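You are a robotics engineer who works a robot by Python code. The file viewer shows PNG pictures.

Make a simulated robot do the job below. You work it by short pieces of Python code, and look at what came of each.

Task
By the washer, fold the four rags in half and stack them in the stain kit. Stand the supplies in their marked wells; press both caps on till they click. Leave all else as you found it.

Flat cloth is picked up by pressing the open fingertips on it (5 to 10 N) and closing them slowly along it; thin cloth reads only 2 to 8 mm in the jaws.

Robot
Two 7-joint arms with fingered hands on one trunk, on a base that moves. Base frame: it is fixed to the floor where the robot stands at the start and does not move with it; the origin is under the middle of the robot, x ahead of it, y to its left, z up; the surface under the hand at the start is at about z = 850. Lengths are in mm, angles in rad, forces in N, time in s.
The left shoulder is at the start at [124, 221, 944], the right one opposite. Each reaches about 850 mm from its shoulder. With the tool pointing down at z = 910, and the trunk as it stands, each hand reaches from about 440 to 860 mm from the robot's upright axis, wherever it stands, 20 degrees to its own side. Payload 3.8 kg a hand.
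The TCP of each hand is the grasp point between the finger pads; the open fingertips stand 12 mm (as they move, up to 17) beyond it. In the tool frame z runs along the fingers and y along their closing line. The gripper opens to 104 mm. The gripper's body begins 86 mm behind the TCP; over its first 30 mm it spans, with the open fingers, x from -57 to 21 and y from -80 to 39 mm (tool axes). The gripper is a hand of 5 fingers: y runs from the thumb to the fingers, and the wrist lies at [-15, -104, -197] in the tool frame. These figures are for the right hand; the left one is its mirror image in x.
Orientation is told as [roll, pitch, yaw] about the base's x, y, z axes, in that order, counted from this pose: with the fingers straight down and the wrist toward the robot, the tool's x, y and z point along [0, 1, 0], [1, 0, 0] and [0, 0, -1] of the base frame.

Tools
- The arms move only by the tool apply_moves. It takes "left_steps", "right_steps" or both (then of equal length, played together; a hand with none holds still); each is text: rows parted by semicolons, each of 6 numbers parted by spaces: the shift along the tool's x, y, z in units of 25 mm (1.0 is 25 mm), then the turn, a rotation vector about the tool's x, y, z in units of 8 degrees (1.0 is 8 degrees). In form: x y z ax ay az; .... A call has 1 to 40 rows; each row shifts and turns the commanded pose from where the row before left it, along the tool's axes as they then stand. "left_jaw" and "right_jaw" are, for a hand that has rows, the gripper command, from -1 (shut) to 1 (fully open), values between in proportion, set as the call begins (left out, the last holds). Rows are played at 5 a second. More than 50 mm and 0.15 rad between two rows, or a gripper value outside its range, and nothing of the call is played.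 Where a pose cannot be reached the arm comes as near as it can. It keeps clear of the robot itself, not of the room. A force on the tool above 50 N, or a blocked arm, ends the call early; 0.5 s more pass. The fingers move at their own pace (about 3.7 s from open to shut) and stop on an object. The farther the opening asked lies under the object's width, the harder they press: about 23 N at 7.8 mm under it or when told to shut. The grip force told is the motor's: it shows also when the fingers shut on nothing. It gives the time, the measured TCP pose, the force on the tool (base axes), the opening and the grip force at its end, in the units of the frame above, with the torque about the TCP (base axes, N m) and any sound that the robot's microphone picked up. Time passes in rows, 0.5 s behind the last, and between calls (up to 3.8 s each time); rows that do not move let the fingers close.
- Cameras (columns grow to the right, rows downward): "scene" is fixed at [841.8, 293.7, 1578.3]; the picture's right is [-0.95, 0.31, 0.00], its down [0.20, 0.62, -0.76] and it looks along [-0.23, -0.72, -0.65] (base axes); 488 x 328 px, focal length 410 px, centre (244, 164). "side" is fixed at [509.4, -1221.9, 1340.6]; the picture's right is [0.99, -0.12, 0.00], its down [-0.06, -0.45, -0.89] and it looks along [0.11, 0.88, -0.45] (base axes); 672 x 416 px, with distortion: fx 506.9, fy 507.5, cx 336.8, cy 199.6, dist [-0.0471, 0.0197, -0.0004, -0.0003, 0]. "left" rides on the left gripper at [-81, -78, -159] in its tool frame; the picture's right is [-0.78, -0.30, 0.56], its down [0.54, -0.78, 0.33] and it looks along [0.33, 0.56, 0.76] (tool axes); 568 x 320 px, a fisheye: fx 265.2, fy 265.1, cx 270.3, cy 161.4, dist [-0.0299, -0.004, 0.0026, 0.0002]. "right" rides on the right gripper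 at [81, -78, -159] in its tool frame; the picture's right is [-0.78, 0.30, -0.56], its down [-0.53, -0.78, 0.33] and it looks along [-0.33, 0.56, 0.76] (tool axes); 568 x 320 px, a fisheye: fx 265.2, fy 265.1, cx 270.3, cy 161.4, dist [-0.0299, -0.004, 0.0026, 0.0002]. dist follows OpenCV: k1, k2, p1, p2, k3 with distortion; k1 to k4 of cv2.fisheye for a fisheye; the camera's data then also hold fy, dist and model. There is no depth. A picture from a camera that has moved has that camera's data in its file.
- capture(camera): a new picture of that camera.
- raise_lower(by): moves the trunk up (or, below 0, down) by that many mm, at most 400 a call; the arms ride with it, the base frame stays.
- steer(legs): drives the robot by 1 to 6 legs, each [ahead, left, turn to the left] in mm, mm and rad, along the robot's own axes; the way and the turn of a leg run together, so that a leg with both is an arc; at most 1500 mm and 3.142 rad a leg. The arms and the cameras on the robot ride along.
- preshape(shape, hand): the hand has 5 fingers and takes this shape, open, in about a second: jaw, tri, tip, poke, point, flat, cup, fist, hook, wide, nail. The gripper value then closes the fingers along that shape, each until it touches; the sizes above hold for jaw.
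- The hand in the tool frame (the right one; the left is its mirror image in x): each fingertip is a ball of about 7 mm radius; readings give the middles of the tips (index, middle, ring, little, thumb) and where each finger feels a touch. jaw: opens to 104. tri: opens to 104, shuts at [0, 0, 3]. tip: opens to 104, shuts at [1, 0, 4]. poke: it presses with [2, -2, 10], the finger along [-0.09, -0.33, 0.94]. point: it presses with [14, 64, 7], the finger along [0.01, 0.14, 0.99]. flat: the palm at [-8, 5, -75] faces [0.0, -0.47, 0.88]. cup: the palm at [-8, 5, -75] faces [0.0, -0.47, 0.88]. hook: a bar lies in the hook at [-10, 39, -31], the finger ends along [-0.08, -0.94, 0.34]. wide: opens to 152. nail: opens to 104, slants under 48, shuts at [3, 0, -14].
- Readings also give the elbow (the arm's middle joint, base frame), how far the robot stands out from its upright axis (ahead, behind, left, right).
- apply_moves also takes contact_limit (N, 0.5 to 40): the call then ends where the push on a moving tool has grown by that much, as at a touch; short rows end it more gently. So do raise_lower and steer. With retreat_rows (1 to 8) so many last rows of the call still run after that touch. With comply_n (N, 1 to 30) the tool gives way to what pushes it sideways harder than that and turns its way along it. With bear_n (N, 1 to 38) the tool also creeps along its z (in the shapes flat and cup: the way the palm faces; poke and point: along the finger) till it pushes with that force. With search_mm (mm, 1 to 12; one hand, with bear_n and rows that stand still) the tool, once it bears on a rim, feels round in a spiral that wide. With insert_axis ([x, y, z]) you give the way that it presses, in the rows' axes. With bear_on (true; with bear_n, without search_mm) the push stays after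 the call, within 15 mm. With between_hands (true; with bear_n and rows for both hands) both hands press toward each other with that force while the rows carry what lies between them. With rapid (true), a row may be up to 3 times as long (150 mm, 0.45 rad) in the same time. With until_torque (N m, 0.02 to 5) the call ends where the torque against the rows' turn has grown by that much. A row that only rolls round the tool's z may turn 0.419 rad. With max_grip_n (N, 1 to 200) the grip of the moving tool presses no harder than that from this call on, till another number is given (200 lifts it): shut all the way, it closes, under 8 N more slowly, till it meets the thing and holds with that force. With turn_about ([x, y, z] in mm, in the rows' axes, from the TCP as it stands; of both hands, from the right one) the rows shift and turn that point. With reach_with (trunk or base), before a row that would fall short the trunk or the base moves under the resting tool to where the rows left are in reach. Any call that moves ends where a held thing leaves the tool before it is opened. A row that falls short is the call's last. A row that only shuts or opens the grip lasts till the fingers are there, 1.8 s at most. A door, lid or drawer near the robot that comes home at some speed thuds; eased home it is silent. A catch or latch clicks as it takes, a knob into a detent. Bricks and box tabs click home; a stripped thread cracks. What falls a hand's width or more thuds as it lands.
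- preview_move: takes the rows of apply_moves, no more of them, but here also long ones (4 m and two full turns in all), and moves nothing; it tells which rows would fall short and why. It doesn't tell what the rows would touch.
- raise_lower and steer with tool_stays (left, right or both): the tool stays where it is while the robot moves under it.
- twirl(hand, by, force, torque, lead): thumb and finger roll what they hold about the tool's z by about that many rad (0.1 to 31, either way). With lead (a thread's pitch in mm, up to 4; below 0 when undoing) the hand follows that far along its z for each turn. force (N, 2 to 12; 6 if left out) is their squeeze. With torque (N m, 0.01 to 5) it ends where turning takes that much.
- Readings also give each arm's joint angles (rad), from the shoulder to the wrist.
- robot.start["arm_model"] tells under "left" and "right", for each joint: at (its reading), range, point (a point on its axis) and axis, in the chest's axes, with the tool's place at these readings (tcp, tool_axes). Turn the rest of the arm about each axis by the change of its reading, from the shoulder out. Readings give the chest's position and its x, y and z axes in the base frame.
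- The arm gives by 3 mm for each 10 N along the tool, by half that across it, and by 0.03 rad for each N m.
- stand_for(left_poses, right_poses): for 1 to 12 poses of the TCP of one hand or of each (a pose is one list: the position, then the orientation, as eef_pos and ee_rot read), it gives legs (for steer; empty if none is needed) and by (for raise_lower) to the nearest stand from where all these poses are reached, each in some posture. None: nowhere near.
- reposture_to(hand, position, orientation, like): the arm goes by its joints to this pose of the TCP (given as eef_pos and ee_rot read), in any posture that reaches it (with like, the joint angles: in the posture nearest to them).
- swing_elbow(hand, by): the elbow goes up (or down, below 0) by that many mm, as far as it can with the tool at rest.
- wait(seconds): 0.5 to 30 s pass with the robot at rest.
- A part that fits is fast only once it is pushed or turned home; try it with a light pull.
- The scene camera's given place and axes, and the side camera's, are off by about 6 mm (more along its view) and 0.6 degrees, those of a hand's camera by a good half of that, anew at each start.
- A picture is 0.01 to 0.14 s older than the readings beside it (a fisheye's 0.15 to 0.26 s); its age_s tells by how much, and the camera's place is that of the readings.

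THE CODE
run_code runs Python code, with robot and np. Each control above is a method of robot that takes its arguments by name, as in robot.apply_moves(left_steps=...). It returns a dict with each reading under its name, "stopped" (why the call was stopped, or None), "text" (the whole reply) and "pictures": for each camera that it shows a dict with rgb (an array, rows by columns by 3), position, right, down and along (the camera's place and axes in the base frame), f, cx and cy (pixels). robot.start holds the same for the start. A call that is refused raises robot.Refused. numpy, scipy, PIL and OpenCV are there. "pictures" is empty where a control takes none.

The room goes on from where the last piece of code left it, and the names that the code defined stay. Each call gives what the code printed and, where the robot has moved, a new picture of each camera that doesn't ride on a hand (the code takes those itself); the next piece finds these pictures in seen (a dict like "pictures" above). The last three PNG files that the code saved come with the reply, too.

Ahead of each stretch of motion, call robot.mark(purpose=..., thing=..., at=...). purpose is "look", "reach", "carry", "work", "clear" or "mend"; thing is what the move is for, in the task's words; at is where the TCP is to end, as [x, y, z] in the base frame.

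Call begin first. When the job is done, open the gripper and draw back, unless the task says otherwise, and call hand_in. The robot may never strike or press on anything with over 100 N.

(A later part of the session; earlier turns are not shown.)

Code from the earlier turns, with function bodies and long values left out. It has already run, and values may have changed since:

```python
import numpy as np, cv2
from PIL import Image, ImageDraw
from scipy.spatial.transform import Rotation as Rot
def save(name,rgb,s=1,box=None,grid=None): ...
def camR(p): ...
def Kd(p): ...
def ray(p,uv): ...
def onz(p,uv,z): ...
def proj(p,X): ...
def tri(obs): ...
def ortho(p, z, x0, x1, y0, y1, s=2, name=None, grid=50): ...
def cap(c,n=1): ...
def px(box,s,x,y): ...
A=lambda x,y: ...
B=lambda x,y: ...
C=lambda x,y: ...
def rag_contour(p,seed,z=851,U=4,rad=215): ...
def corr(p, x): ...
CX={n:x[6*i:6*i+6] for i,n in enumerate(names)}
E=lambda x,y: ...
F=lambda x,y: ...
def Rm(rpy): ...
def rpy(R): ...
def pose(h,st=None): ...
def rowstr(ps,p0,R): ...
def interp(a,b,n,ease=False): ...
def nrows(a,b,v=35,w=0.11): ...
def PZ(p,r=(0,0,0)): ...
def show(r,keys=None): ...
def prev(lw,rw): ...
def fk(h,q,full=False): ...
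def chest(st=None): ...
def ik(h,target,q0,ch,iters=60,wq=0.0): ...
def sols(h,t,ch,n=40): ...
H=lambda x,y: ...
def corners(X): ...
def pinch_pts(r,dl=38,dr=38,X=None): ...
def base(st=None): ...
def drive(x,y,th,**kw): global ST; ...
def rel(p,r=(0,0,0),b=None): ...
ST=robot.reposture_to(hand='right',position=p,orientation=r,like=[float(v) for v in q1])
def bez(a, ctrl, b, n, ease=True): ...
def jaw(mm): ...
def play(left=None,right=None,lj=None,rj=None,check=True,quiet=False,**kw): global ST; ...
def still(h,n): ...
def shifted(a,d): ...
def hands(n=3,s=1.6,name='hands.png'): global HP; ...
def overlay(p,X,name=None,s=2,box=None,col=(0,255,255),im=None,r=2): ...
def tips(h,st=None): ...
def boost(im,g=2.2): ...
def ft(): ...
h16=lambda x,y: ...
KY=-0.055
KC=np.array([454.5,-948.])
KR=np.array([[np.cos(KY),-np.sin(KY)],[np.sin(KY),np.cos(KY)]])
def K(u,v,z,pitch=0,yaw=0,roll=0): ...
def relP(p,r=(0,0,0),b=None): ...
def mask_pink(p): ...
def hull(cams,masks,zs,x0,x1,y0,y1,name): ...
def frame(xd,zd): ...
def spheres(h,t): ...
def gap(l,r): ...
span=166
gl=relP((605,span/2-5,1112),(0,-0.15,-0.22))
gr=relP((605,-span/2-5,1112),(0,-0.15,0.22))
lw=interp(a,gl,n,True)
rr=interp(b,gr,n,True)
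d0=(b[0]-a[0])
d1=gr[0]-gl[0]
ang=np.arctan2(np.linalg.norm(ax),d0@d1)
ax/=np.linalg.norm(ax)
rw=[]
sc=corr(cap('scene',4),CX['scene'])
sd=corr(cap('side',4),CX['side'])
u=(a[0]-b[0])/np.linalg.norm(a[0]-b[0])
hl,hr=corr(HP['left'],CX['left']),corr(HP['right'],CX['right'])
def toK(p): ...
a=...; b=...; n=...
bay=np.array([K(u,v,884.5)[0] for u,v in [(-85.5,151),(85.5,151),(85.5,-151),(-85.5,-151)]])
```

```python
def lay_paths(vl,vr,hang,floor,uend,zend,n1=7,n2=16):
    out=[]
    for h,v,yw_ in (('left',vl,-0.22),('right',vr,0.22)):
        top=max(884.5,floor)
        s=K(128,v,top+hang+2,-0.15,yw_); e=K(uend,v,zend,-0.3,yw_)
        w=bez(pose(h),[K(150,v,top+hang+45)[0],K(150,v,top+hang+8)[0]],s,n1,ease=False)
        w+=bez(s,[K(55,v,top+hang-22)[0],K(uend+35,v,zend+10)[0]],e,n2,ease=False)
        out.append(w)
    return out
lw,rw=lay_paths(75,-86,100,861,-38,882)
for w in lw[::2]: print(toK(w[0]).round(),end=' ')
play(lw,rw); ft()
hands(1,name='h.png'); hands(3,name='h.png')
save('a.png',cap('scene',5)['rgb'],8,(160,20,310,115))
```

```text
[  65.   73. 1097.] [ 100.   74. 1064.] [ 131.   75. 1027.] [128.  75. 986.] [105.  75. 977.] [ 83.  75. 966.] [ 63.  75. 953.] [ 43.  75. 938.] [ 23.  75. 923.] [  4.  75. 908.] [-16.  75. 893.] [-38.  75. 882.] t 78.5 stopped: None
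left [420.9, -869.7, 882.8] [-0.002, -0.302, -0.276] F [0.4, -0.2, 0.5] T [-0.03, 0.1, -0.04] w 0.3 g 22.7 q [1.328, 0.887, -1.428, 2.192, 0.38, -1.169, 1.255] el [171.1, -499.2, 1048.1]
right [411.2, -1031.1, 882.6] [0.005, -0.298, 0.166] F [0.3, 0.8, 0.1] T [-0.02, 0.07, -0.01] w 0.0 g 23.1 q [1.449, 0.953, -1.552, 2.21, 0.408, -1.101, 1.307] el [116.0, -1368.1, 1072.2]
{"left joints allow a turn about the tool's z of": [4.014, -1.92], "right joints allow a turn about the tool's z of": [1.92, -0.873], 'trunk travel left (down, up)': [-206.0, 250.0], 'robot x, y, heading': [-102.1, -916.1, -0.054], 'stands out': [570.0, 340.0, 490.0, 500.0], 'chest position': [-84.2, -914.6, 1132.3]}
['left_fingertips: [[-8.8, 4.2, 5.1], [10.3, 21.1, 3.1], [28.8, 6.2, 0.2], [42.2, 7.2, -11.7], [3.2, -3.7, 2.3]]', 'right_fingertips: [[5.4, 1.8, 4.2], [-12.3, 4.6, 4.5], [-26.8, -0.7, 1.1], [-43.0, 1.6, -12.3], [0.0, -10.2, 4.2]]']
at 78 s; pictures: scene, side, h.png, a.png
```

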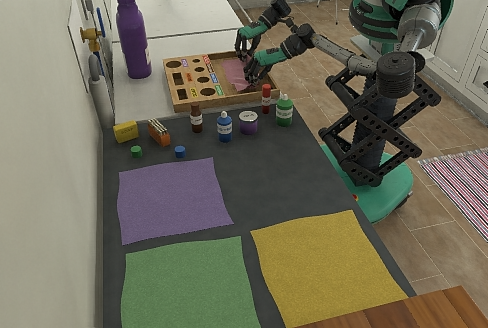

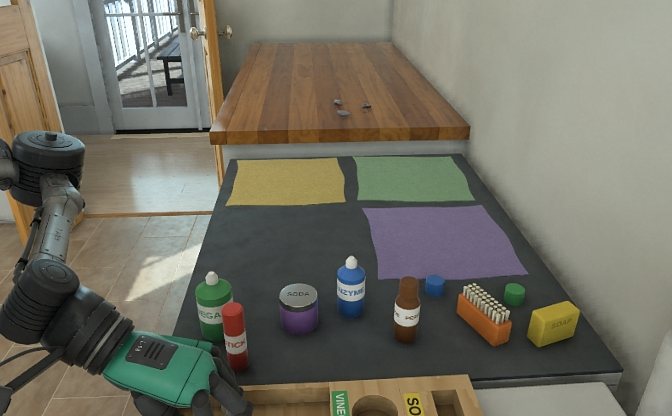

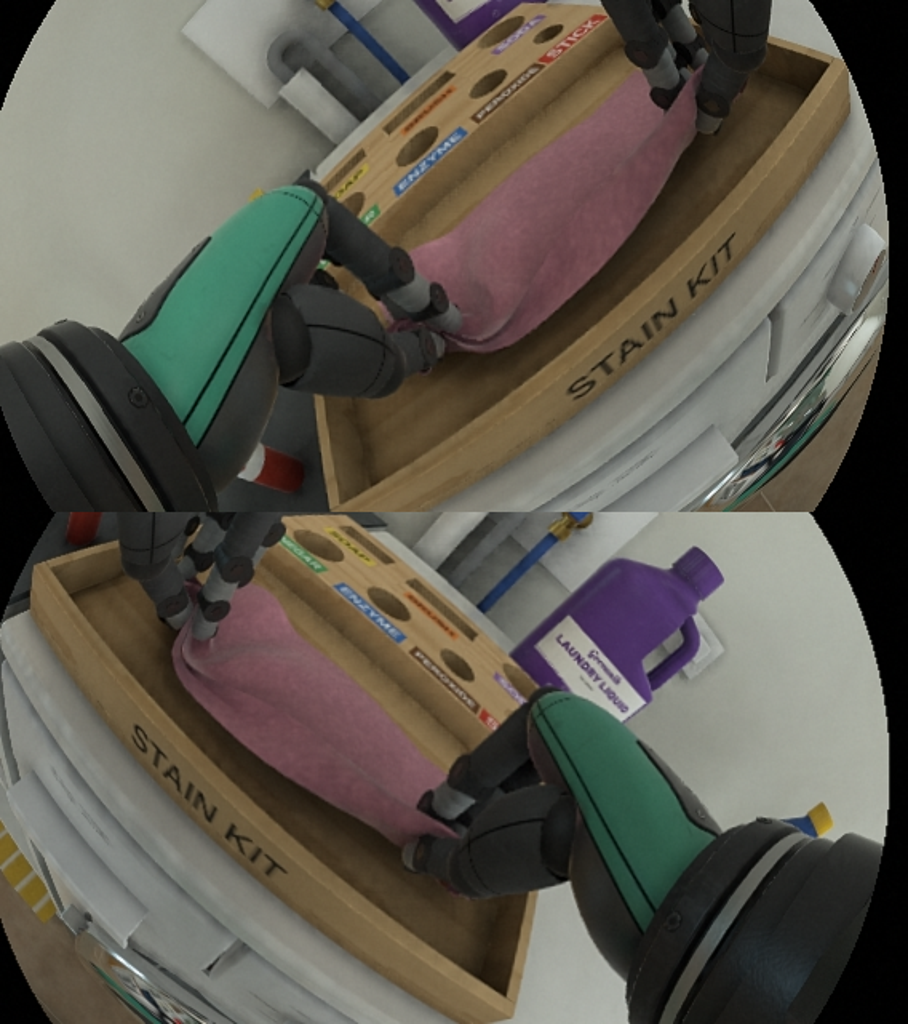

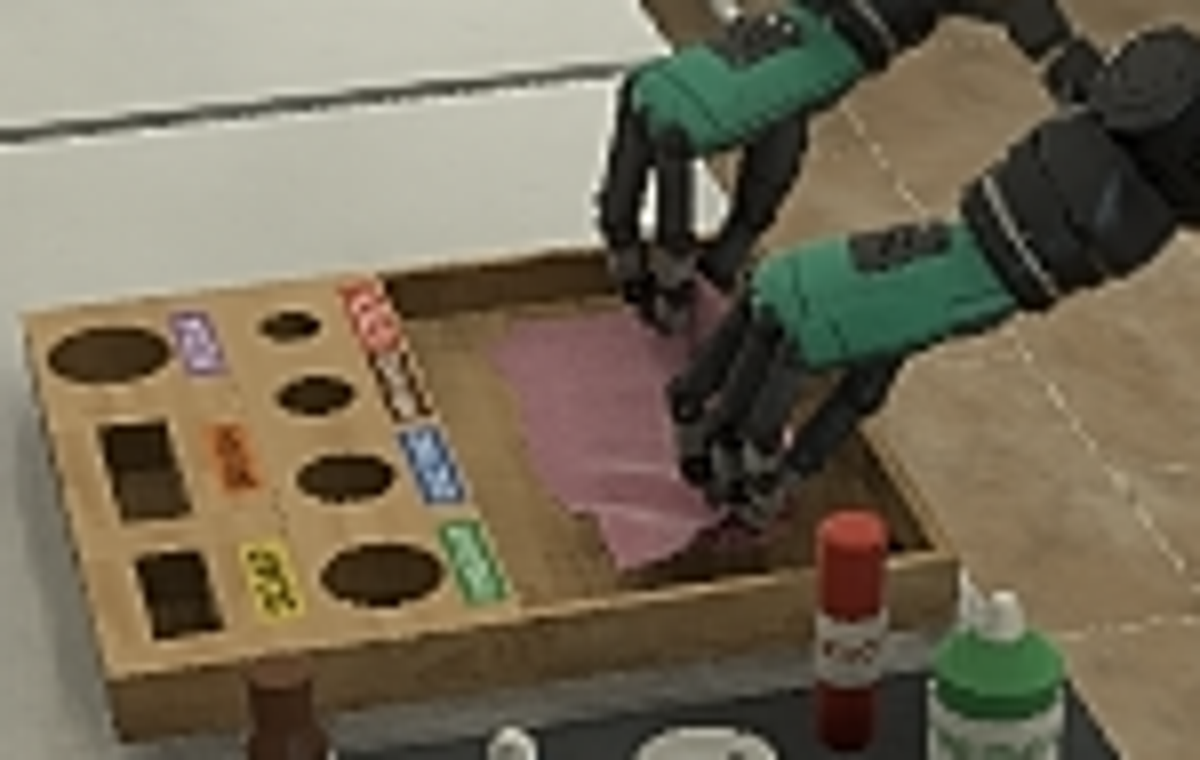

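```python
def release(vl,vr,u0,z0,up=110):
    W=[]
    for h,v,yw_ in (('left',vl,-0.22),('right',vr,0.22)):
        a=pose(h); w=[a]*3
        b=K(u0-22,v,z0+16,-0.3,yw_); w+=interp(a,b,5)
        c=K(u0-25,v+np.sign(v)*12,z0+up,-0.2,yw_); w+=bez(b,[K(u0-34,v,z0+40)[0]],c,6)
        W.append(w)
    return W
robot.mark(purpose='clear',thing='pink rag',at=[float(v) for v in K(-63,-98,992)[0]])
lw,rw=release(75,-86,-38,882)
play(lw,rw,jaw(24),jaw(24)); ft()
hands(1,name='h.png'); hands(3,name='h.png')
def kitview(z=863,name='a.png'):
    o=[ortho(corr(HP[h],CX[h]),z,340,570,-1130,-770,2.2) for h in ('left','right')]
    sc=corr(cap('scene',6),CX['scene'])
    o2=[ortho(sc,z,340,570,-1130,-770,2.2)]; o2.append(np.array(save(None,sc['rgb'],8,(190,42,290,106)).resize((o2[0].shape[1],o2[0].shape[0]))))
    Image.fromarray(boost(np.vstack([np.hstack(o),np.hstack(o2)]),1.5)).save(name)
kitview()
```

```text
t 82.4 stopped: None
left [396.2, -857.8, 991.5] [0.002, -0.201, -0.277] F [0.0, 0.2, 0.2] T [-0.01, 0.01, -0.02] w 22.5 g 0.1 q [1.543, 0.909, -1.248, 2.267, 0.833, -1.388, 1.11] el [179.2, -494.1, 1097.0]
right [386.3, -1041.3, 991.4] [-0.005, -0.208, 0.167] F [0.3, 0.0, 0.2] T [0.0, 0.05, 0.01] w 25.8 g 0.2 q [1.669, 0.995, -1.377, 2.286, 0.876, -1.295, 1.127] el [112.8, -1376.0, 1120.0]
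{"left joints allow a turn about the tool's z of": [3.84, -1.92], "right joints allow a turn about the tool's z of": [1.92, -3.84], 'trunk travel left (down, up)': [-206.0, 250.0], 'robot x, y, heading': [-102.1, -916.1, -0.054], 'stands out': [550.0, 340.0, 500.0, 510.0], 'chest position': [-83.9, -914.5, 1132.5]}
['left_fingertips: [[-6.0, 19.2, 3.4], [10.4, 18.5, 3.7], [28.5, 19.1, 0.3], [41.9, 20.5, -11.3], [-0.6, -20.0, 3.0]]', 'right_fingertips: [[6.4, 19.6, 3.9], [-11.7, 19.4, 4.3], [-27.7, 20.0, 0.5], [-43.1, 21.3, -12.1], [-0.3, -19.6, 2.5]]']
at 82 s; pictures: scene, side, h.png, a.png
```

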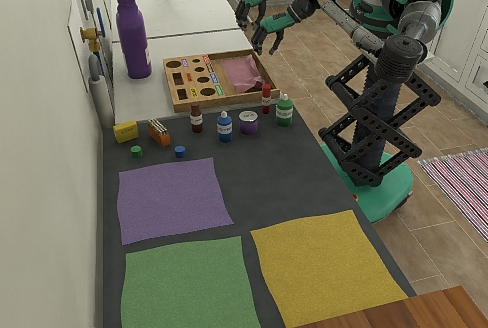

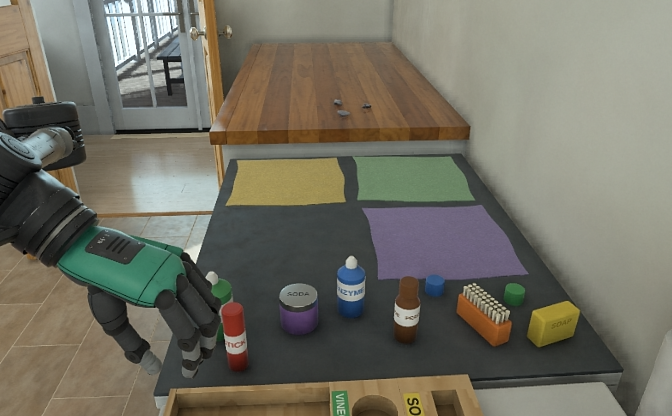

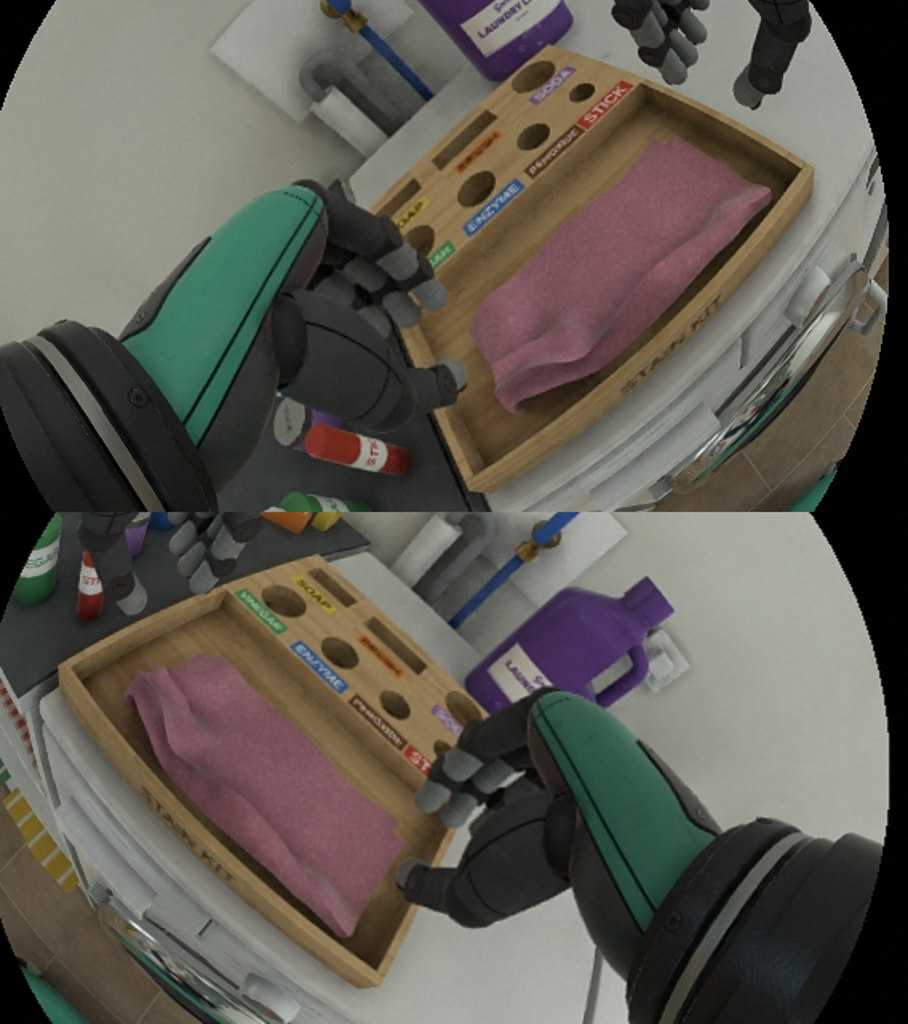

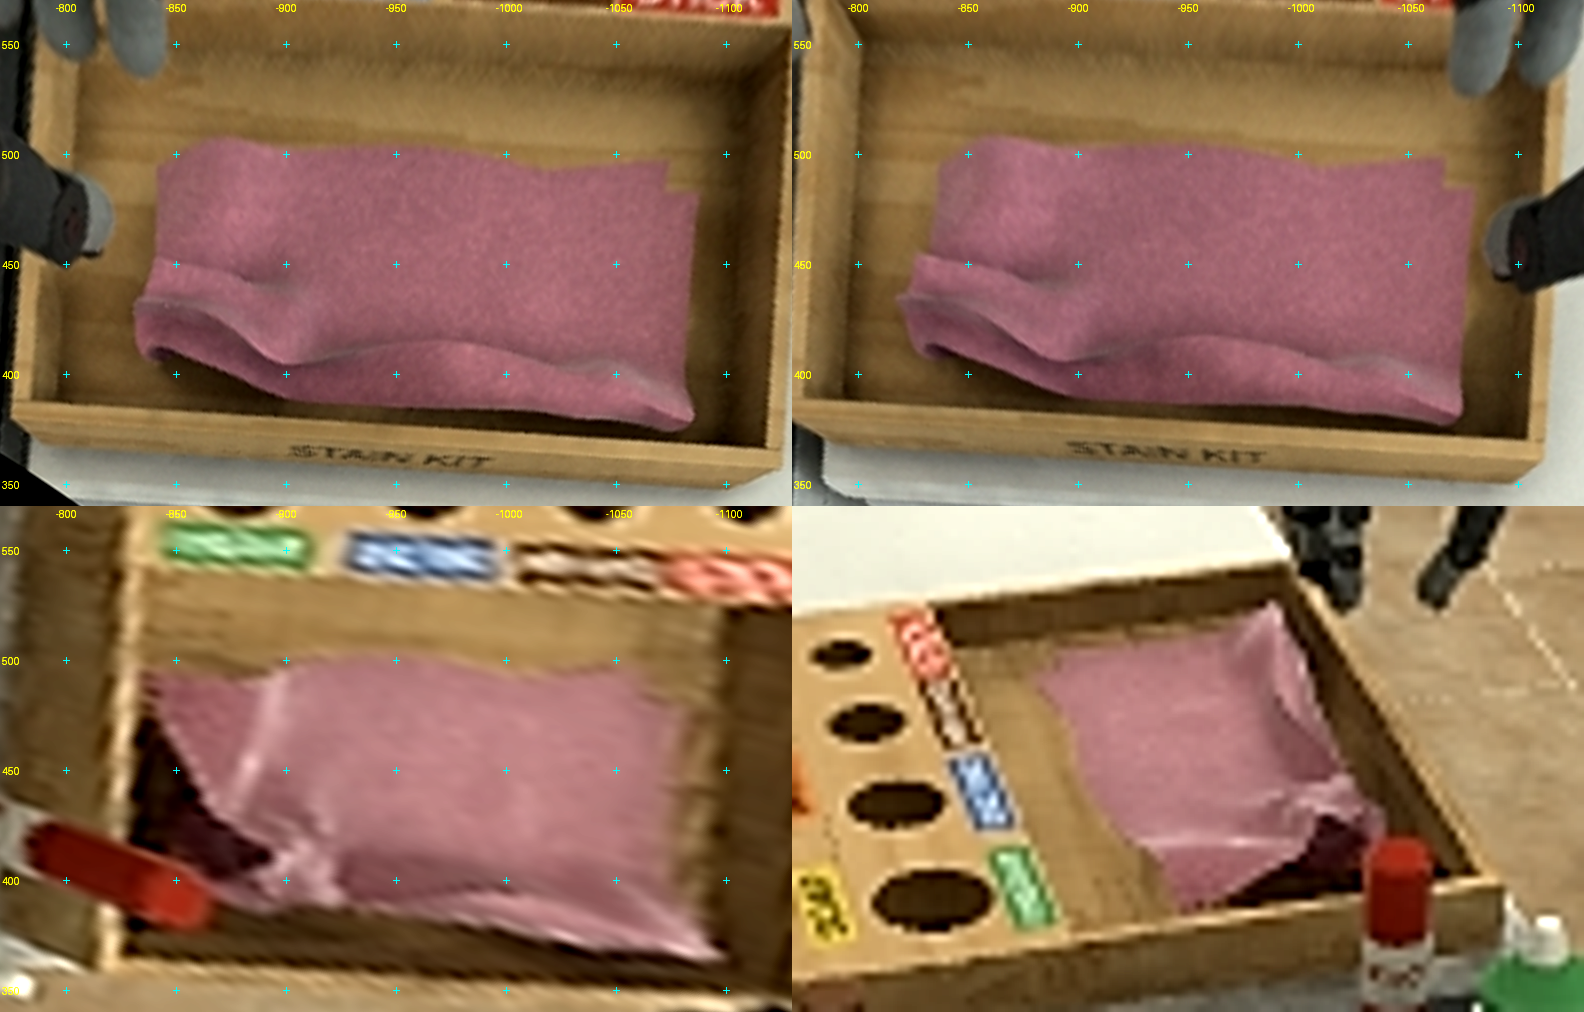

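```python
sc=corr(cap('scene',25),CX['scene'])
def gam(im,g=0.5): return (255*(np.array(im)/255.)**g).astype(np.uint8)
a=gam(save(None,sc['rgb'],20,(222,66,272,102),5),0.45)
hands(8,name='h.png')
b=boost(save(None,HP['left']['rgb'],7,(280,160,400,265),10),1.8); c=boost(save(None,HP['right']['rgb'],7,(65,75,175,180),10),1.8)
Image.fromarray(a).save('a.png'); Image.fromarray(np.hstack([b,c])).save('b.png')
hl,hr=corr(HP['left'],CX['left']),corr(HP['right'],CX['right'])
sd=cap('side',4); save('c.png',sd['rgb'],5,(150,370,350,416))
```

```text
at 82 s; pictures: a.png, b.png, c.png
```

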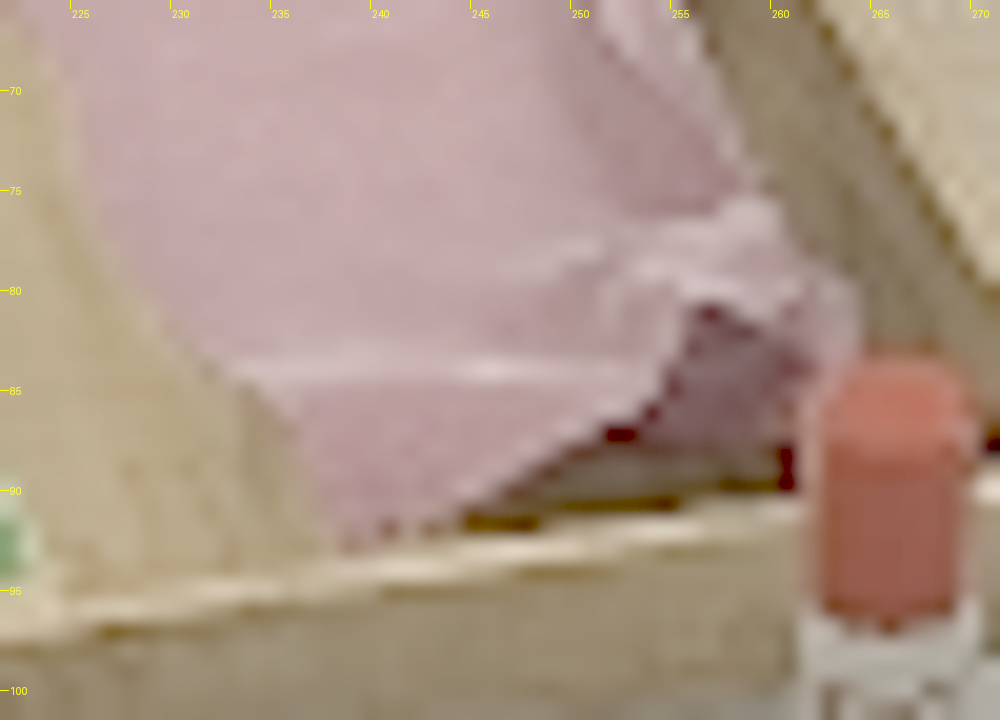

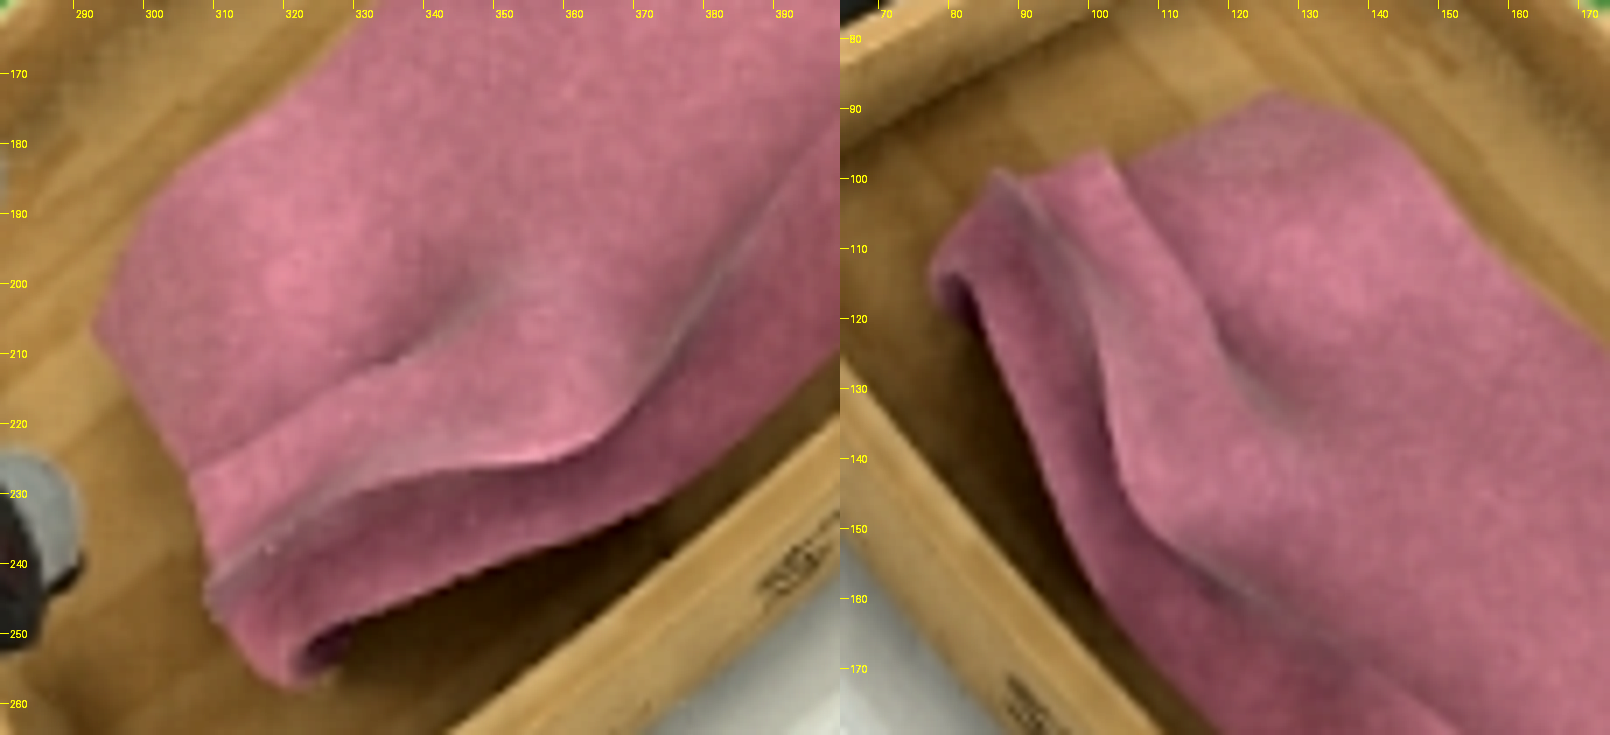

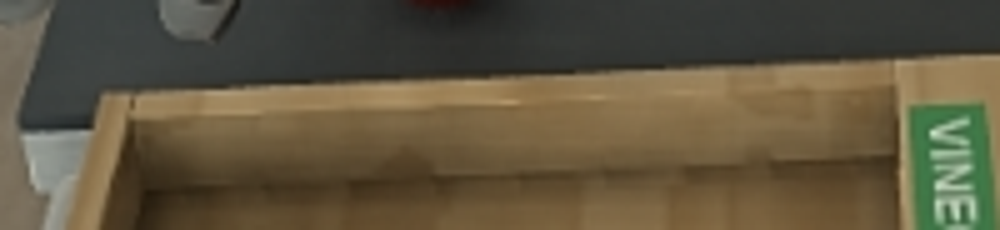

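```python
for n,a,b in [('peak end',(309,243),(87,99)),('inner shoulder',(306.5,227),(102,96)),('outer curl',(321,257.5),(77.5,113)),('top corner',(292.5,206),(126,87.5)),('kink',(358,225),(108,148))]:
    X,e=tri([(hl,a),(hr,b)]); print(n,toK(X).round(1),e)
print(toK(tri([(hl,(292.5,206)),(hr,(126,87.5)),(sc,(238,93))])[0]))
print('bottom edge',toK(onz(sc,(254,87.7),862)),toK(onz(sc,(260,88),862)))
```

```text
peak end [-55.2  98.9 910.7] [array([0.4, 0.5]), array([ 0.4, -0.4])]
inner shoulder [-37.   93.3 908.9] [array([0.3, 0.4]), array([ 0.3, -0.3])]
outer curl [-65.3 102.  890.5] [array([-0.2, -0.2]), array([-0.2,  0.1])]
top corner [ 18.7 102.8 881.6] [array([0.2, 0.3]), array([ 0.2, -0.2])]
kink [-51.   54.3 865.2] [array([0.2, 0.3]), array([ 0.3, -0.3])]
[ 35.08 111.3  861.8 ]
bottom edge [-24.9   93.58 862.  ] [-43.85 100.9  862.  ]
at 82 s; pictures: none, as the robot has not moved
```

```python
g=K(-39,93,881,0,-0.1)
robot.mark(purpose='mend',thing='pink rag',at=[float(v) for v in g[0]])
m=K(-39,93,915,0,-0.1)
play(bez(pose('left'),[K(-39,93,950)[0]],m,5)+interp(m,g,4),None,jaw(46))
play(still('left',9),None,-1,check=False); ft()
hands(2,name='h.png')
save('a.png',gam(cap('scene',5)['rgb'],0.7),10,(190,30,300,115))
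```

```text
t 84.4 stopped: None
left [420.5, -853.0, 882.0] [0.0, 0.002, -0.157] F [0.6, -0.4, 3.1] T [0.03, -0.03, 0.02] w 42.9 g 0.1 q [1.414, 0.799, -1.363, 2.037, 0.778, -1.36, 1.145] el [191.9, -518.9, 1060.9]
{"left joints allow a turn about the tool's z of": [3.665, -2.094], 'trunk travel left (down, up)': [-206.0, 250.0], 'robot x, y, heading': [-102.1, -916.1, -0.054], 'stands out': [590.0, 340.0, 480.0, 510.0], 'chest position': [-84.2, -914.5, 1132.5]}
t 88.4 stopped: None
left [420.1, -852.7, 880.8] [0.0, 0.004, -0.155] F [0.2, 0.1, 0.7] T [0.01, 0.05, 0.01] w 0.0 g 23.2 q [1.412, 0.799, -1.365, 2.035, 0.778, -1.36, 1.147] el [191.9, -518.9, 1060.9]
{'left_mean force': [0.18, -0.09, 0.83], 'right_mean force': [0.24, 0.07, 0.13], "left joints allow a turn about the tool's z of": [3.665, -2.094], 'trunk travel left (down, up)': [-206.0, 250.0], 'robot x, y, heading': [-102.1, -916.1, -0.054], 'stands out': [570.0, 340.0, 480.0, 510.0], 'chest position': [-84.1, -914.5, 1132.5]}
['left_fingertips: [[-7.4, 2.7, 3.5], [9.8, 5.2, 5.5], [28.5, -1.9, -0.8], [42.2, 2.1, -12.9], [-0.7, -10.9, 4.8]]', 'right_fingertips: [[6.4, 19.6, 3.9], [-11.7, 19.4, 4.3], [-27.7, 20.0, 0.5], [-43.1, 21.3, -12.1], [-0.3, -19.6, 2.5]]']
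at 88 s; pictures: scene, side, h.png, a.png
```

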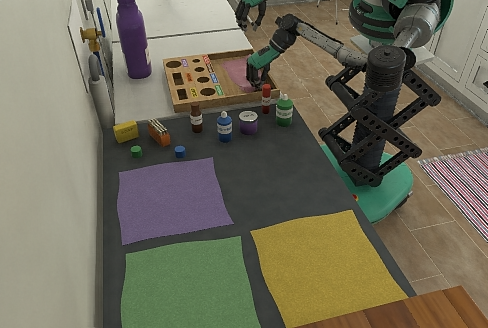

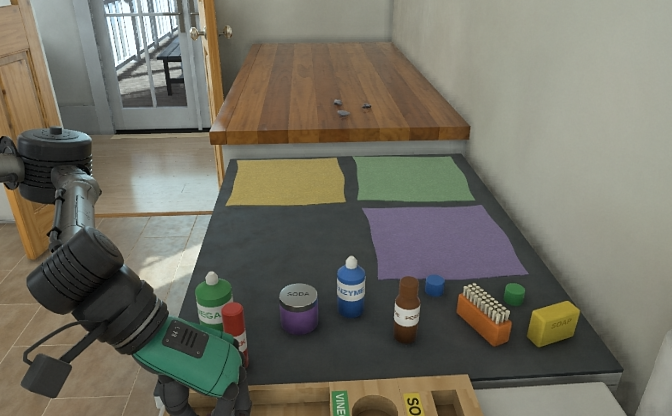

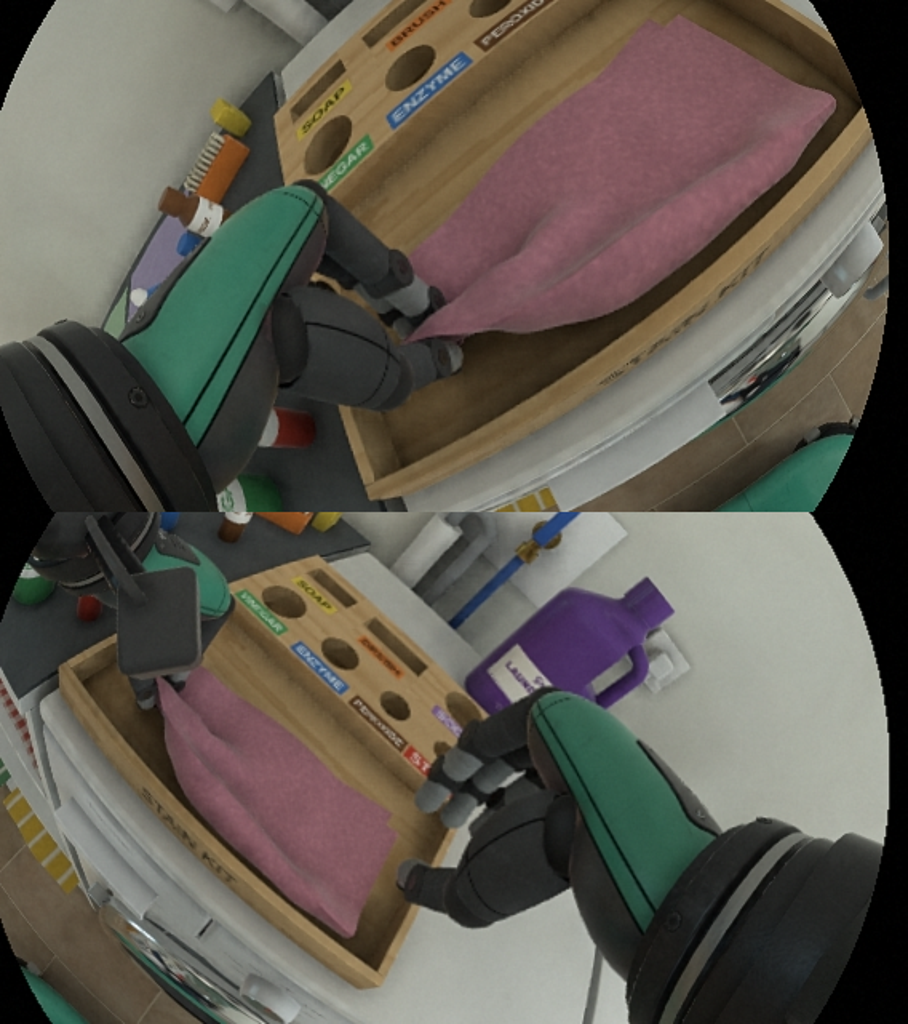

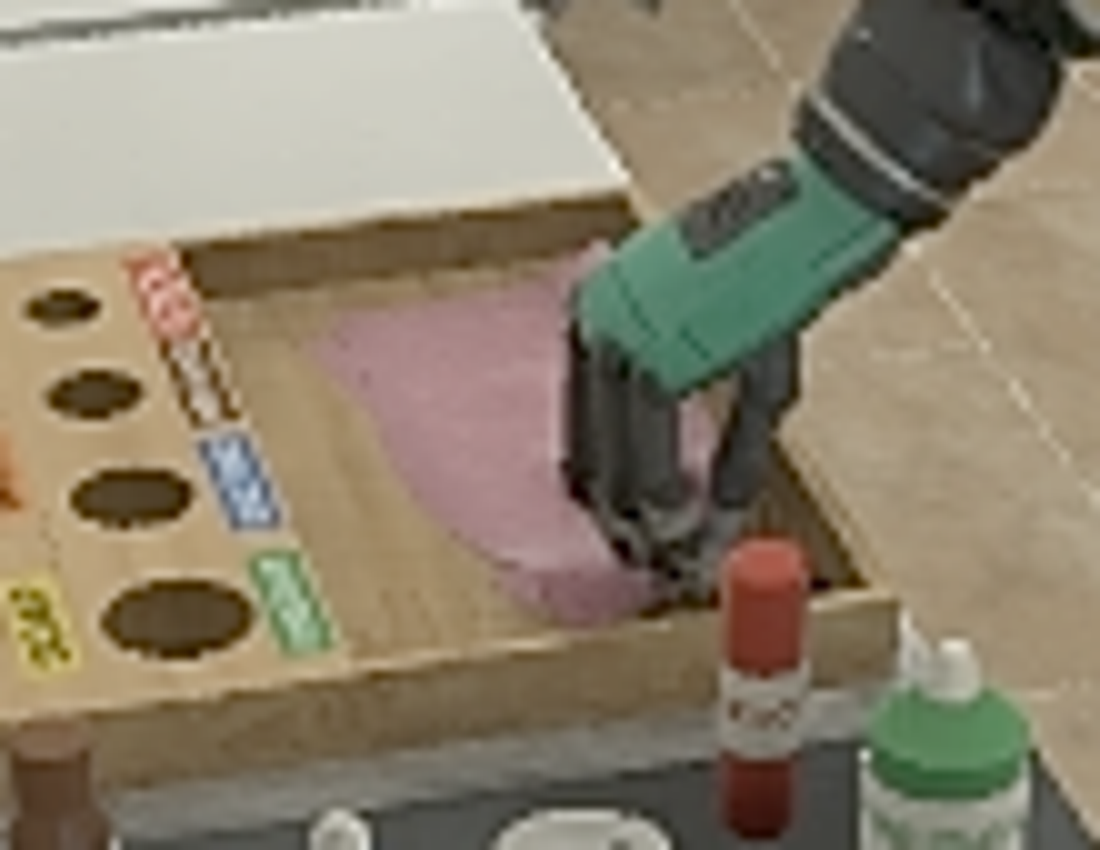

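```python
g=K(12,80,968,0,-0.15)
robot.mark(purpose='mend',thing='pink rag',at=[float(v) for v in g[0]])
play(bez(pose('left'),[K(-25,92,920)[0]],g,9),None); ft()
hands(1,name='h.png'); hands(2,name='h.png')
a=gam(save(None,cap('scene',8)['rgb'],10,(190,30,300,115)),0.7); b=save(None,cap('side',3)['rgb'],5,(180,246,340,416))
Image.fromarray(np.hstack([a,b])).save('a.png')
```

```text
t 90.6 stopped: None
left [471.3, -868.7, 967.9] [0.0, 0.0, -0.202] F [0.1, 0.1, 0.0] T [-0.02, 0.01, 0.02] w 0.0 g 23.0 q [1.573, 0.675, -1.271, 1.817, 0.967, -1.414, 0.951] el [220.0, -549.0, 1095.8]
{"left joints allow a turn about the tool's z of": [2.443, -2.269], 'trunk travel left (down, up)': [-206.0, 250.0], 'robot x, y, heading': [-102.1, -916.1, -0.054], 'stands out': [620.0, 340.0, 450.0, 510.0], 'chest position': [-84.3, -914.5, 1133.2]}
['left_fingertips: [[-7.4, 2.7, 3.5], [9.8, 5.2, 5.5], [28.5, -1.9, -0.8], [42.2, 2.1, -12.9], [-0.7, -10.9, 4.8]]', 'right_fingertips: [[6.4, 19.6, 3.9], [-11.7, 19.4, 4.3], [-27.7, 20.0, 0.5], [-43.1, 21.3, -12.1], [-0.3, -19.6, 2.5]]']
at 91 s; pictures: scene, side, h.png, a.png
```

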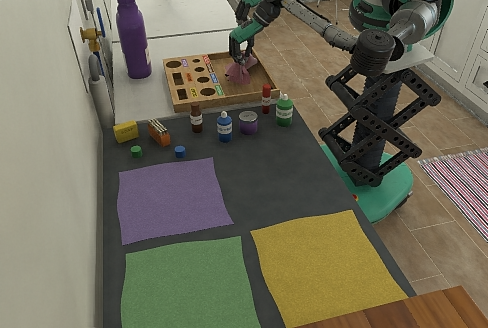

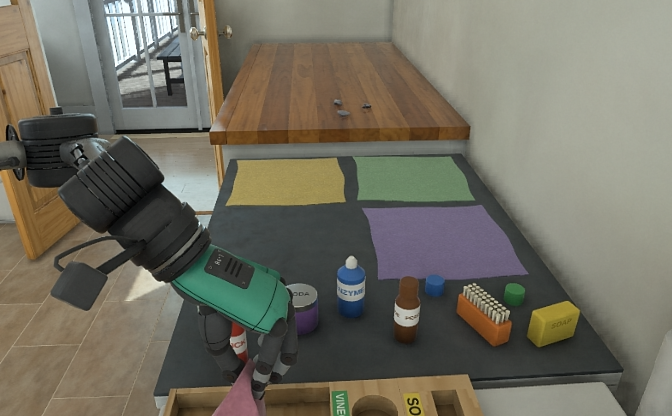

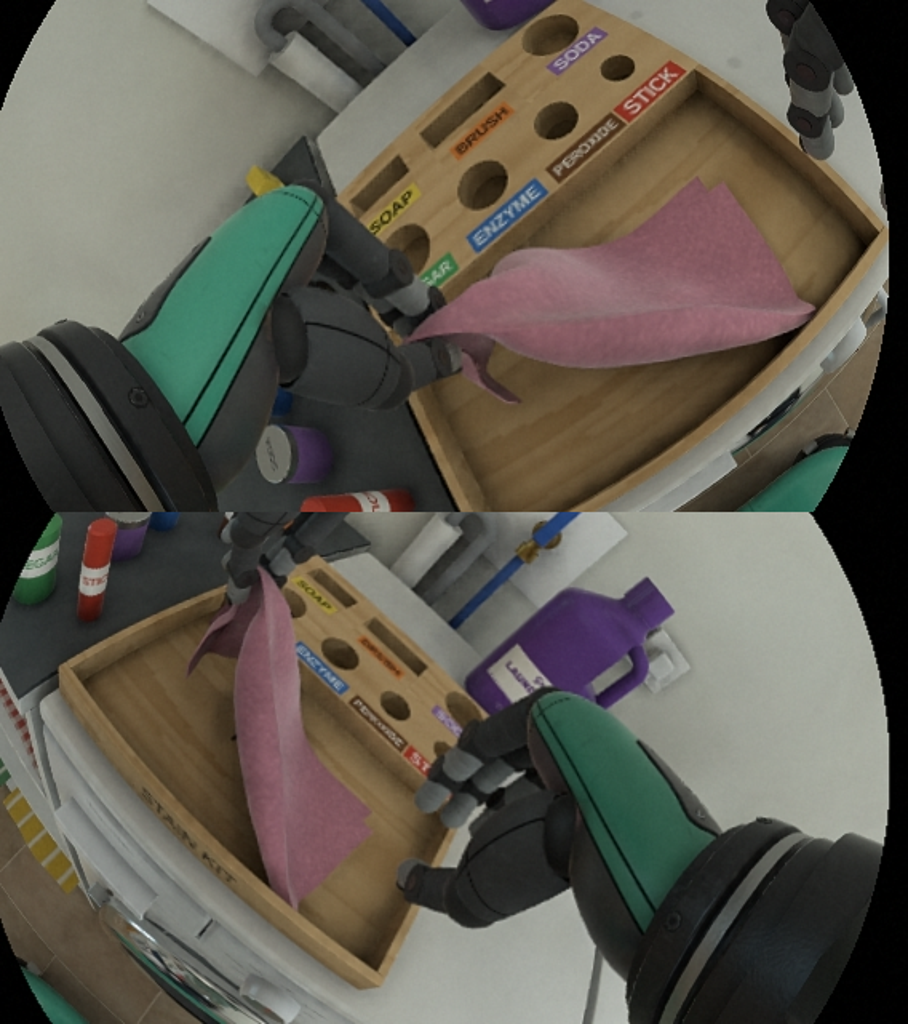

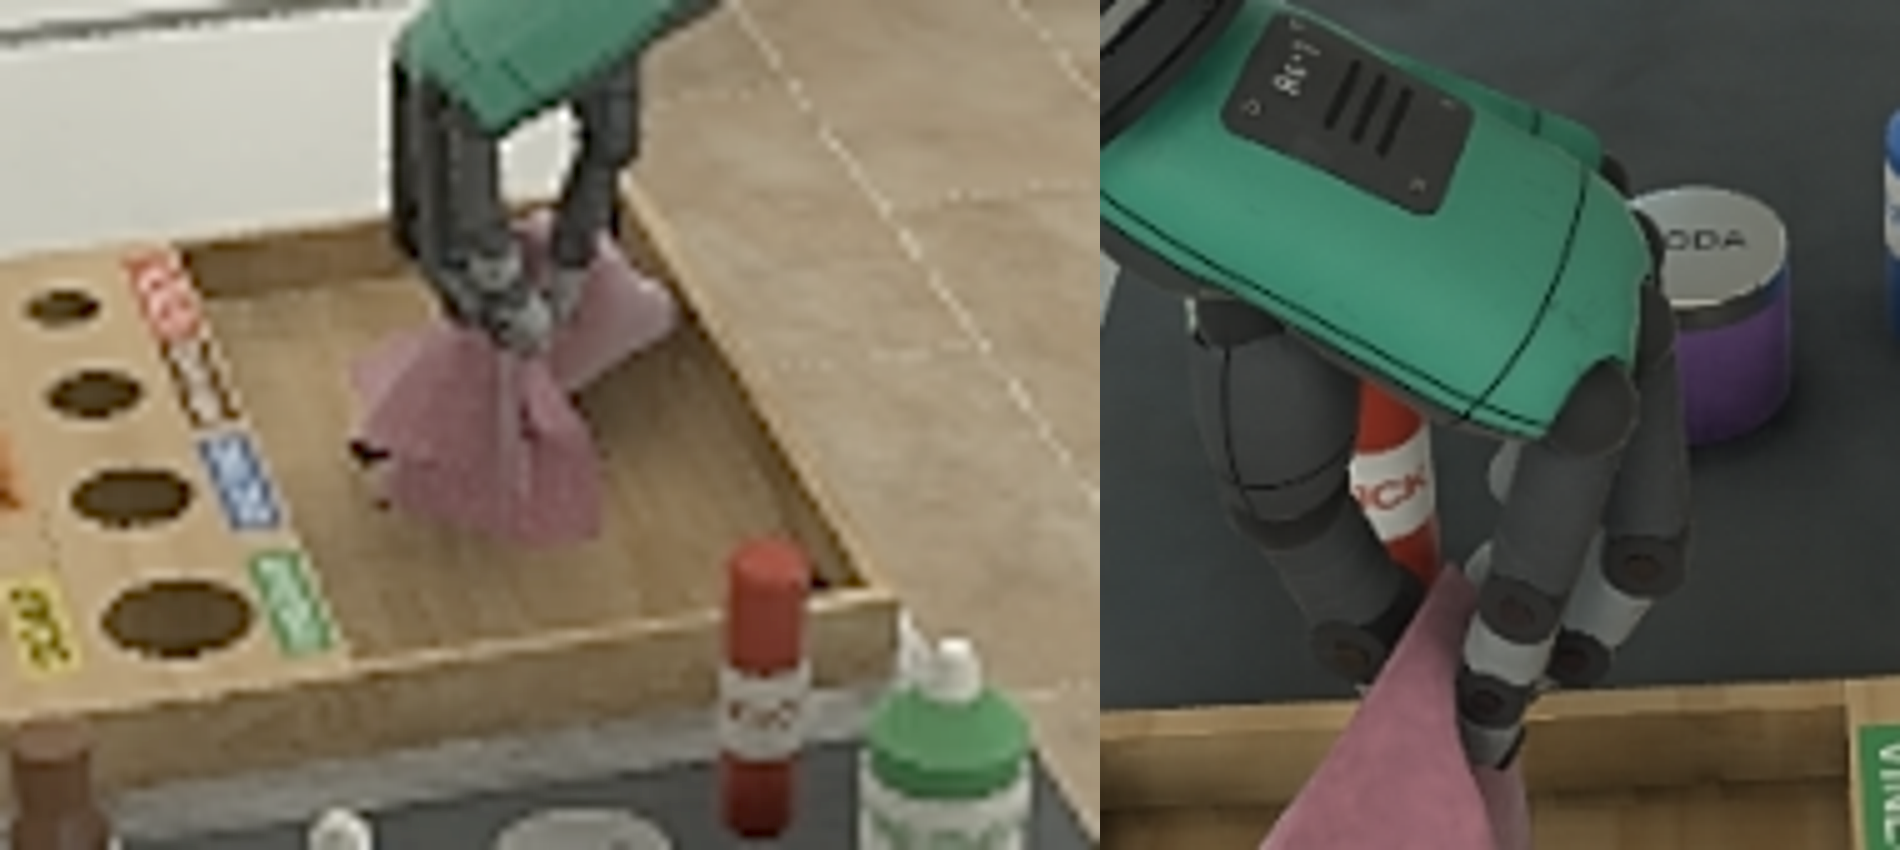

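```python
hl,hr=corr(HP['left'],CX['left']),corr(HP['right'],CX['right']); sc=corr(cap('scene',4),CX['scene'])
print(toK(tri([(hl,h16(520,402)),(hr,h16(190,677)),(sc,(249.5,83))])[0]), toK(onz(hl,h16(812,310),875)),toK(onz(hl,h16(697,178),862)),toK(onz(hl,h16(723,185),864)))
a=pose('left'); g=K(15,88,966,0,-0.8); g=(g[0],g[1]@Rot.from_rotvec([0,0.3,0]).as_matrix()); print(g[1][:,2],gap(g,pose('right')))
robot.mark(purpose='mend',thing='pink rag',at=[float(v) for v in g[0]])
play(interp(a,g,8,True),None)
hands(1,name='h.png'); hands(2,name='h.png')
a=gam(save(None,cap('scene',8)['rgb'],10,(190,30,300,115)),0.7); b=save(None,cap('side',3)['rgb'],5,(180,246,340,416))
Image.fromarray(np.hstack([a,b])).save('a.png')
```

```text
[ -9.14  88.61 880.65] [-82.43 -86.74 875.  ] [ 36.35 -95.1  862.  ] [  18.53 -104.01  864.  ]
[ 0.22  0.19 -0.96] (72, (np.int64(0), np.int64(0)))
t 92.8 stopped: None
left [474.0, -860.7, 965.8] [0.298, -0.004, -0.857] F [0.2, 0.1, 0.0] T [-0.02, 0.03, -0.01] w 0.0 g 22.8 q [1.599, 0.756, -1.318, 1.85, 1.082, -1.187, 0.223] el [207.7, -529.9, 1102.0]
{"left joints allow a turn about the tool's z of": [2.793, -2.967], 'trunk travel left (down, up)': [-206.0, 250.0], 'robot x, y, heading': [-102.1, -916.1, -0.054], 'stands out': [620.0, 340.0, 470.0, 510.0], 'chest position': [-83.7, -914.3, 1132.4]}
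at 93 s; pictures: scene, side, h.png, a.png
```

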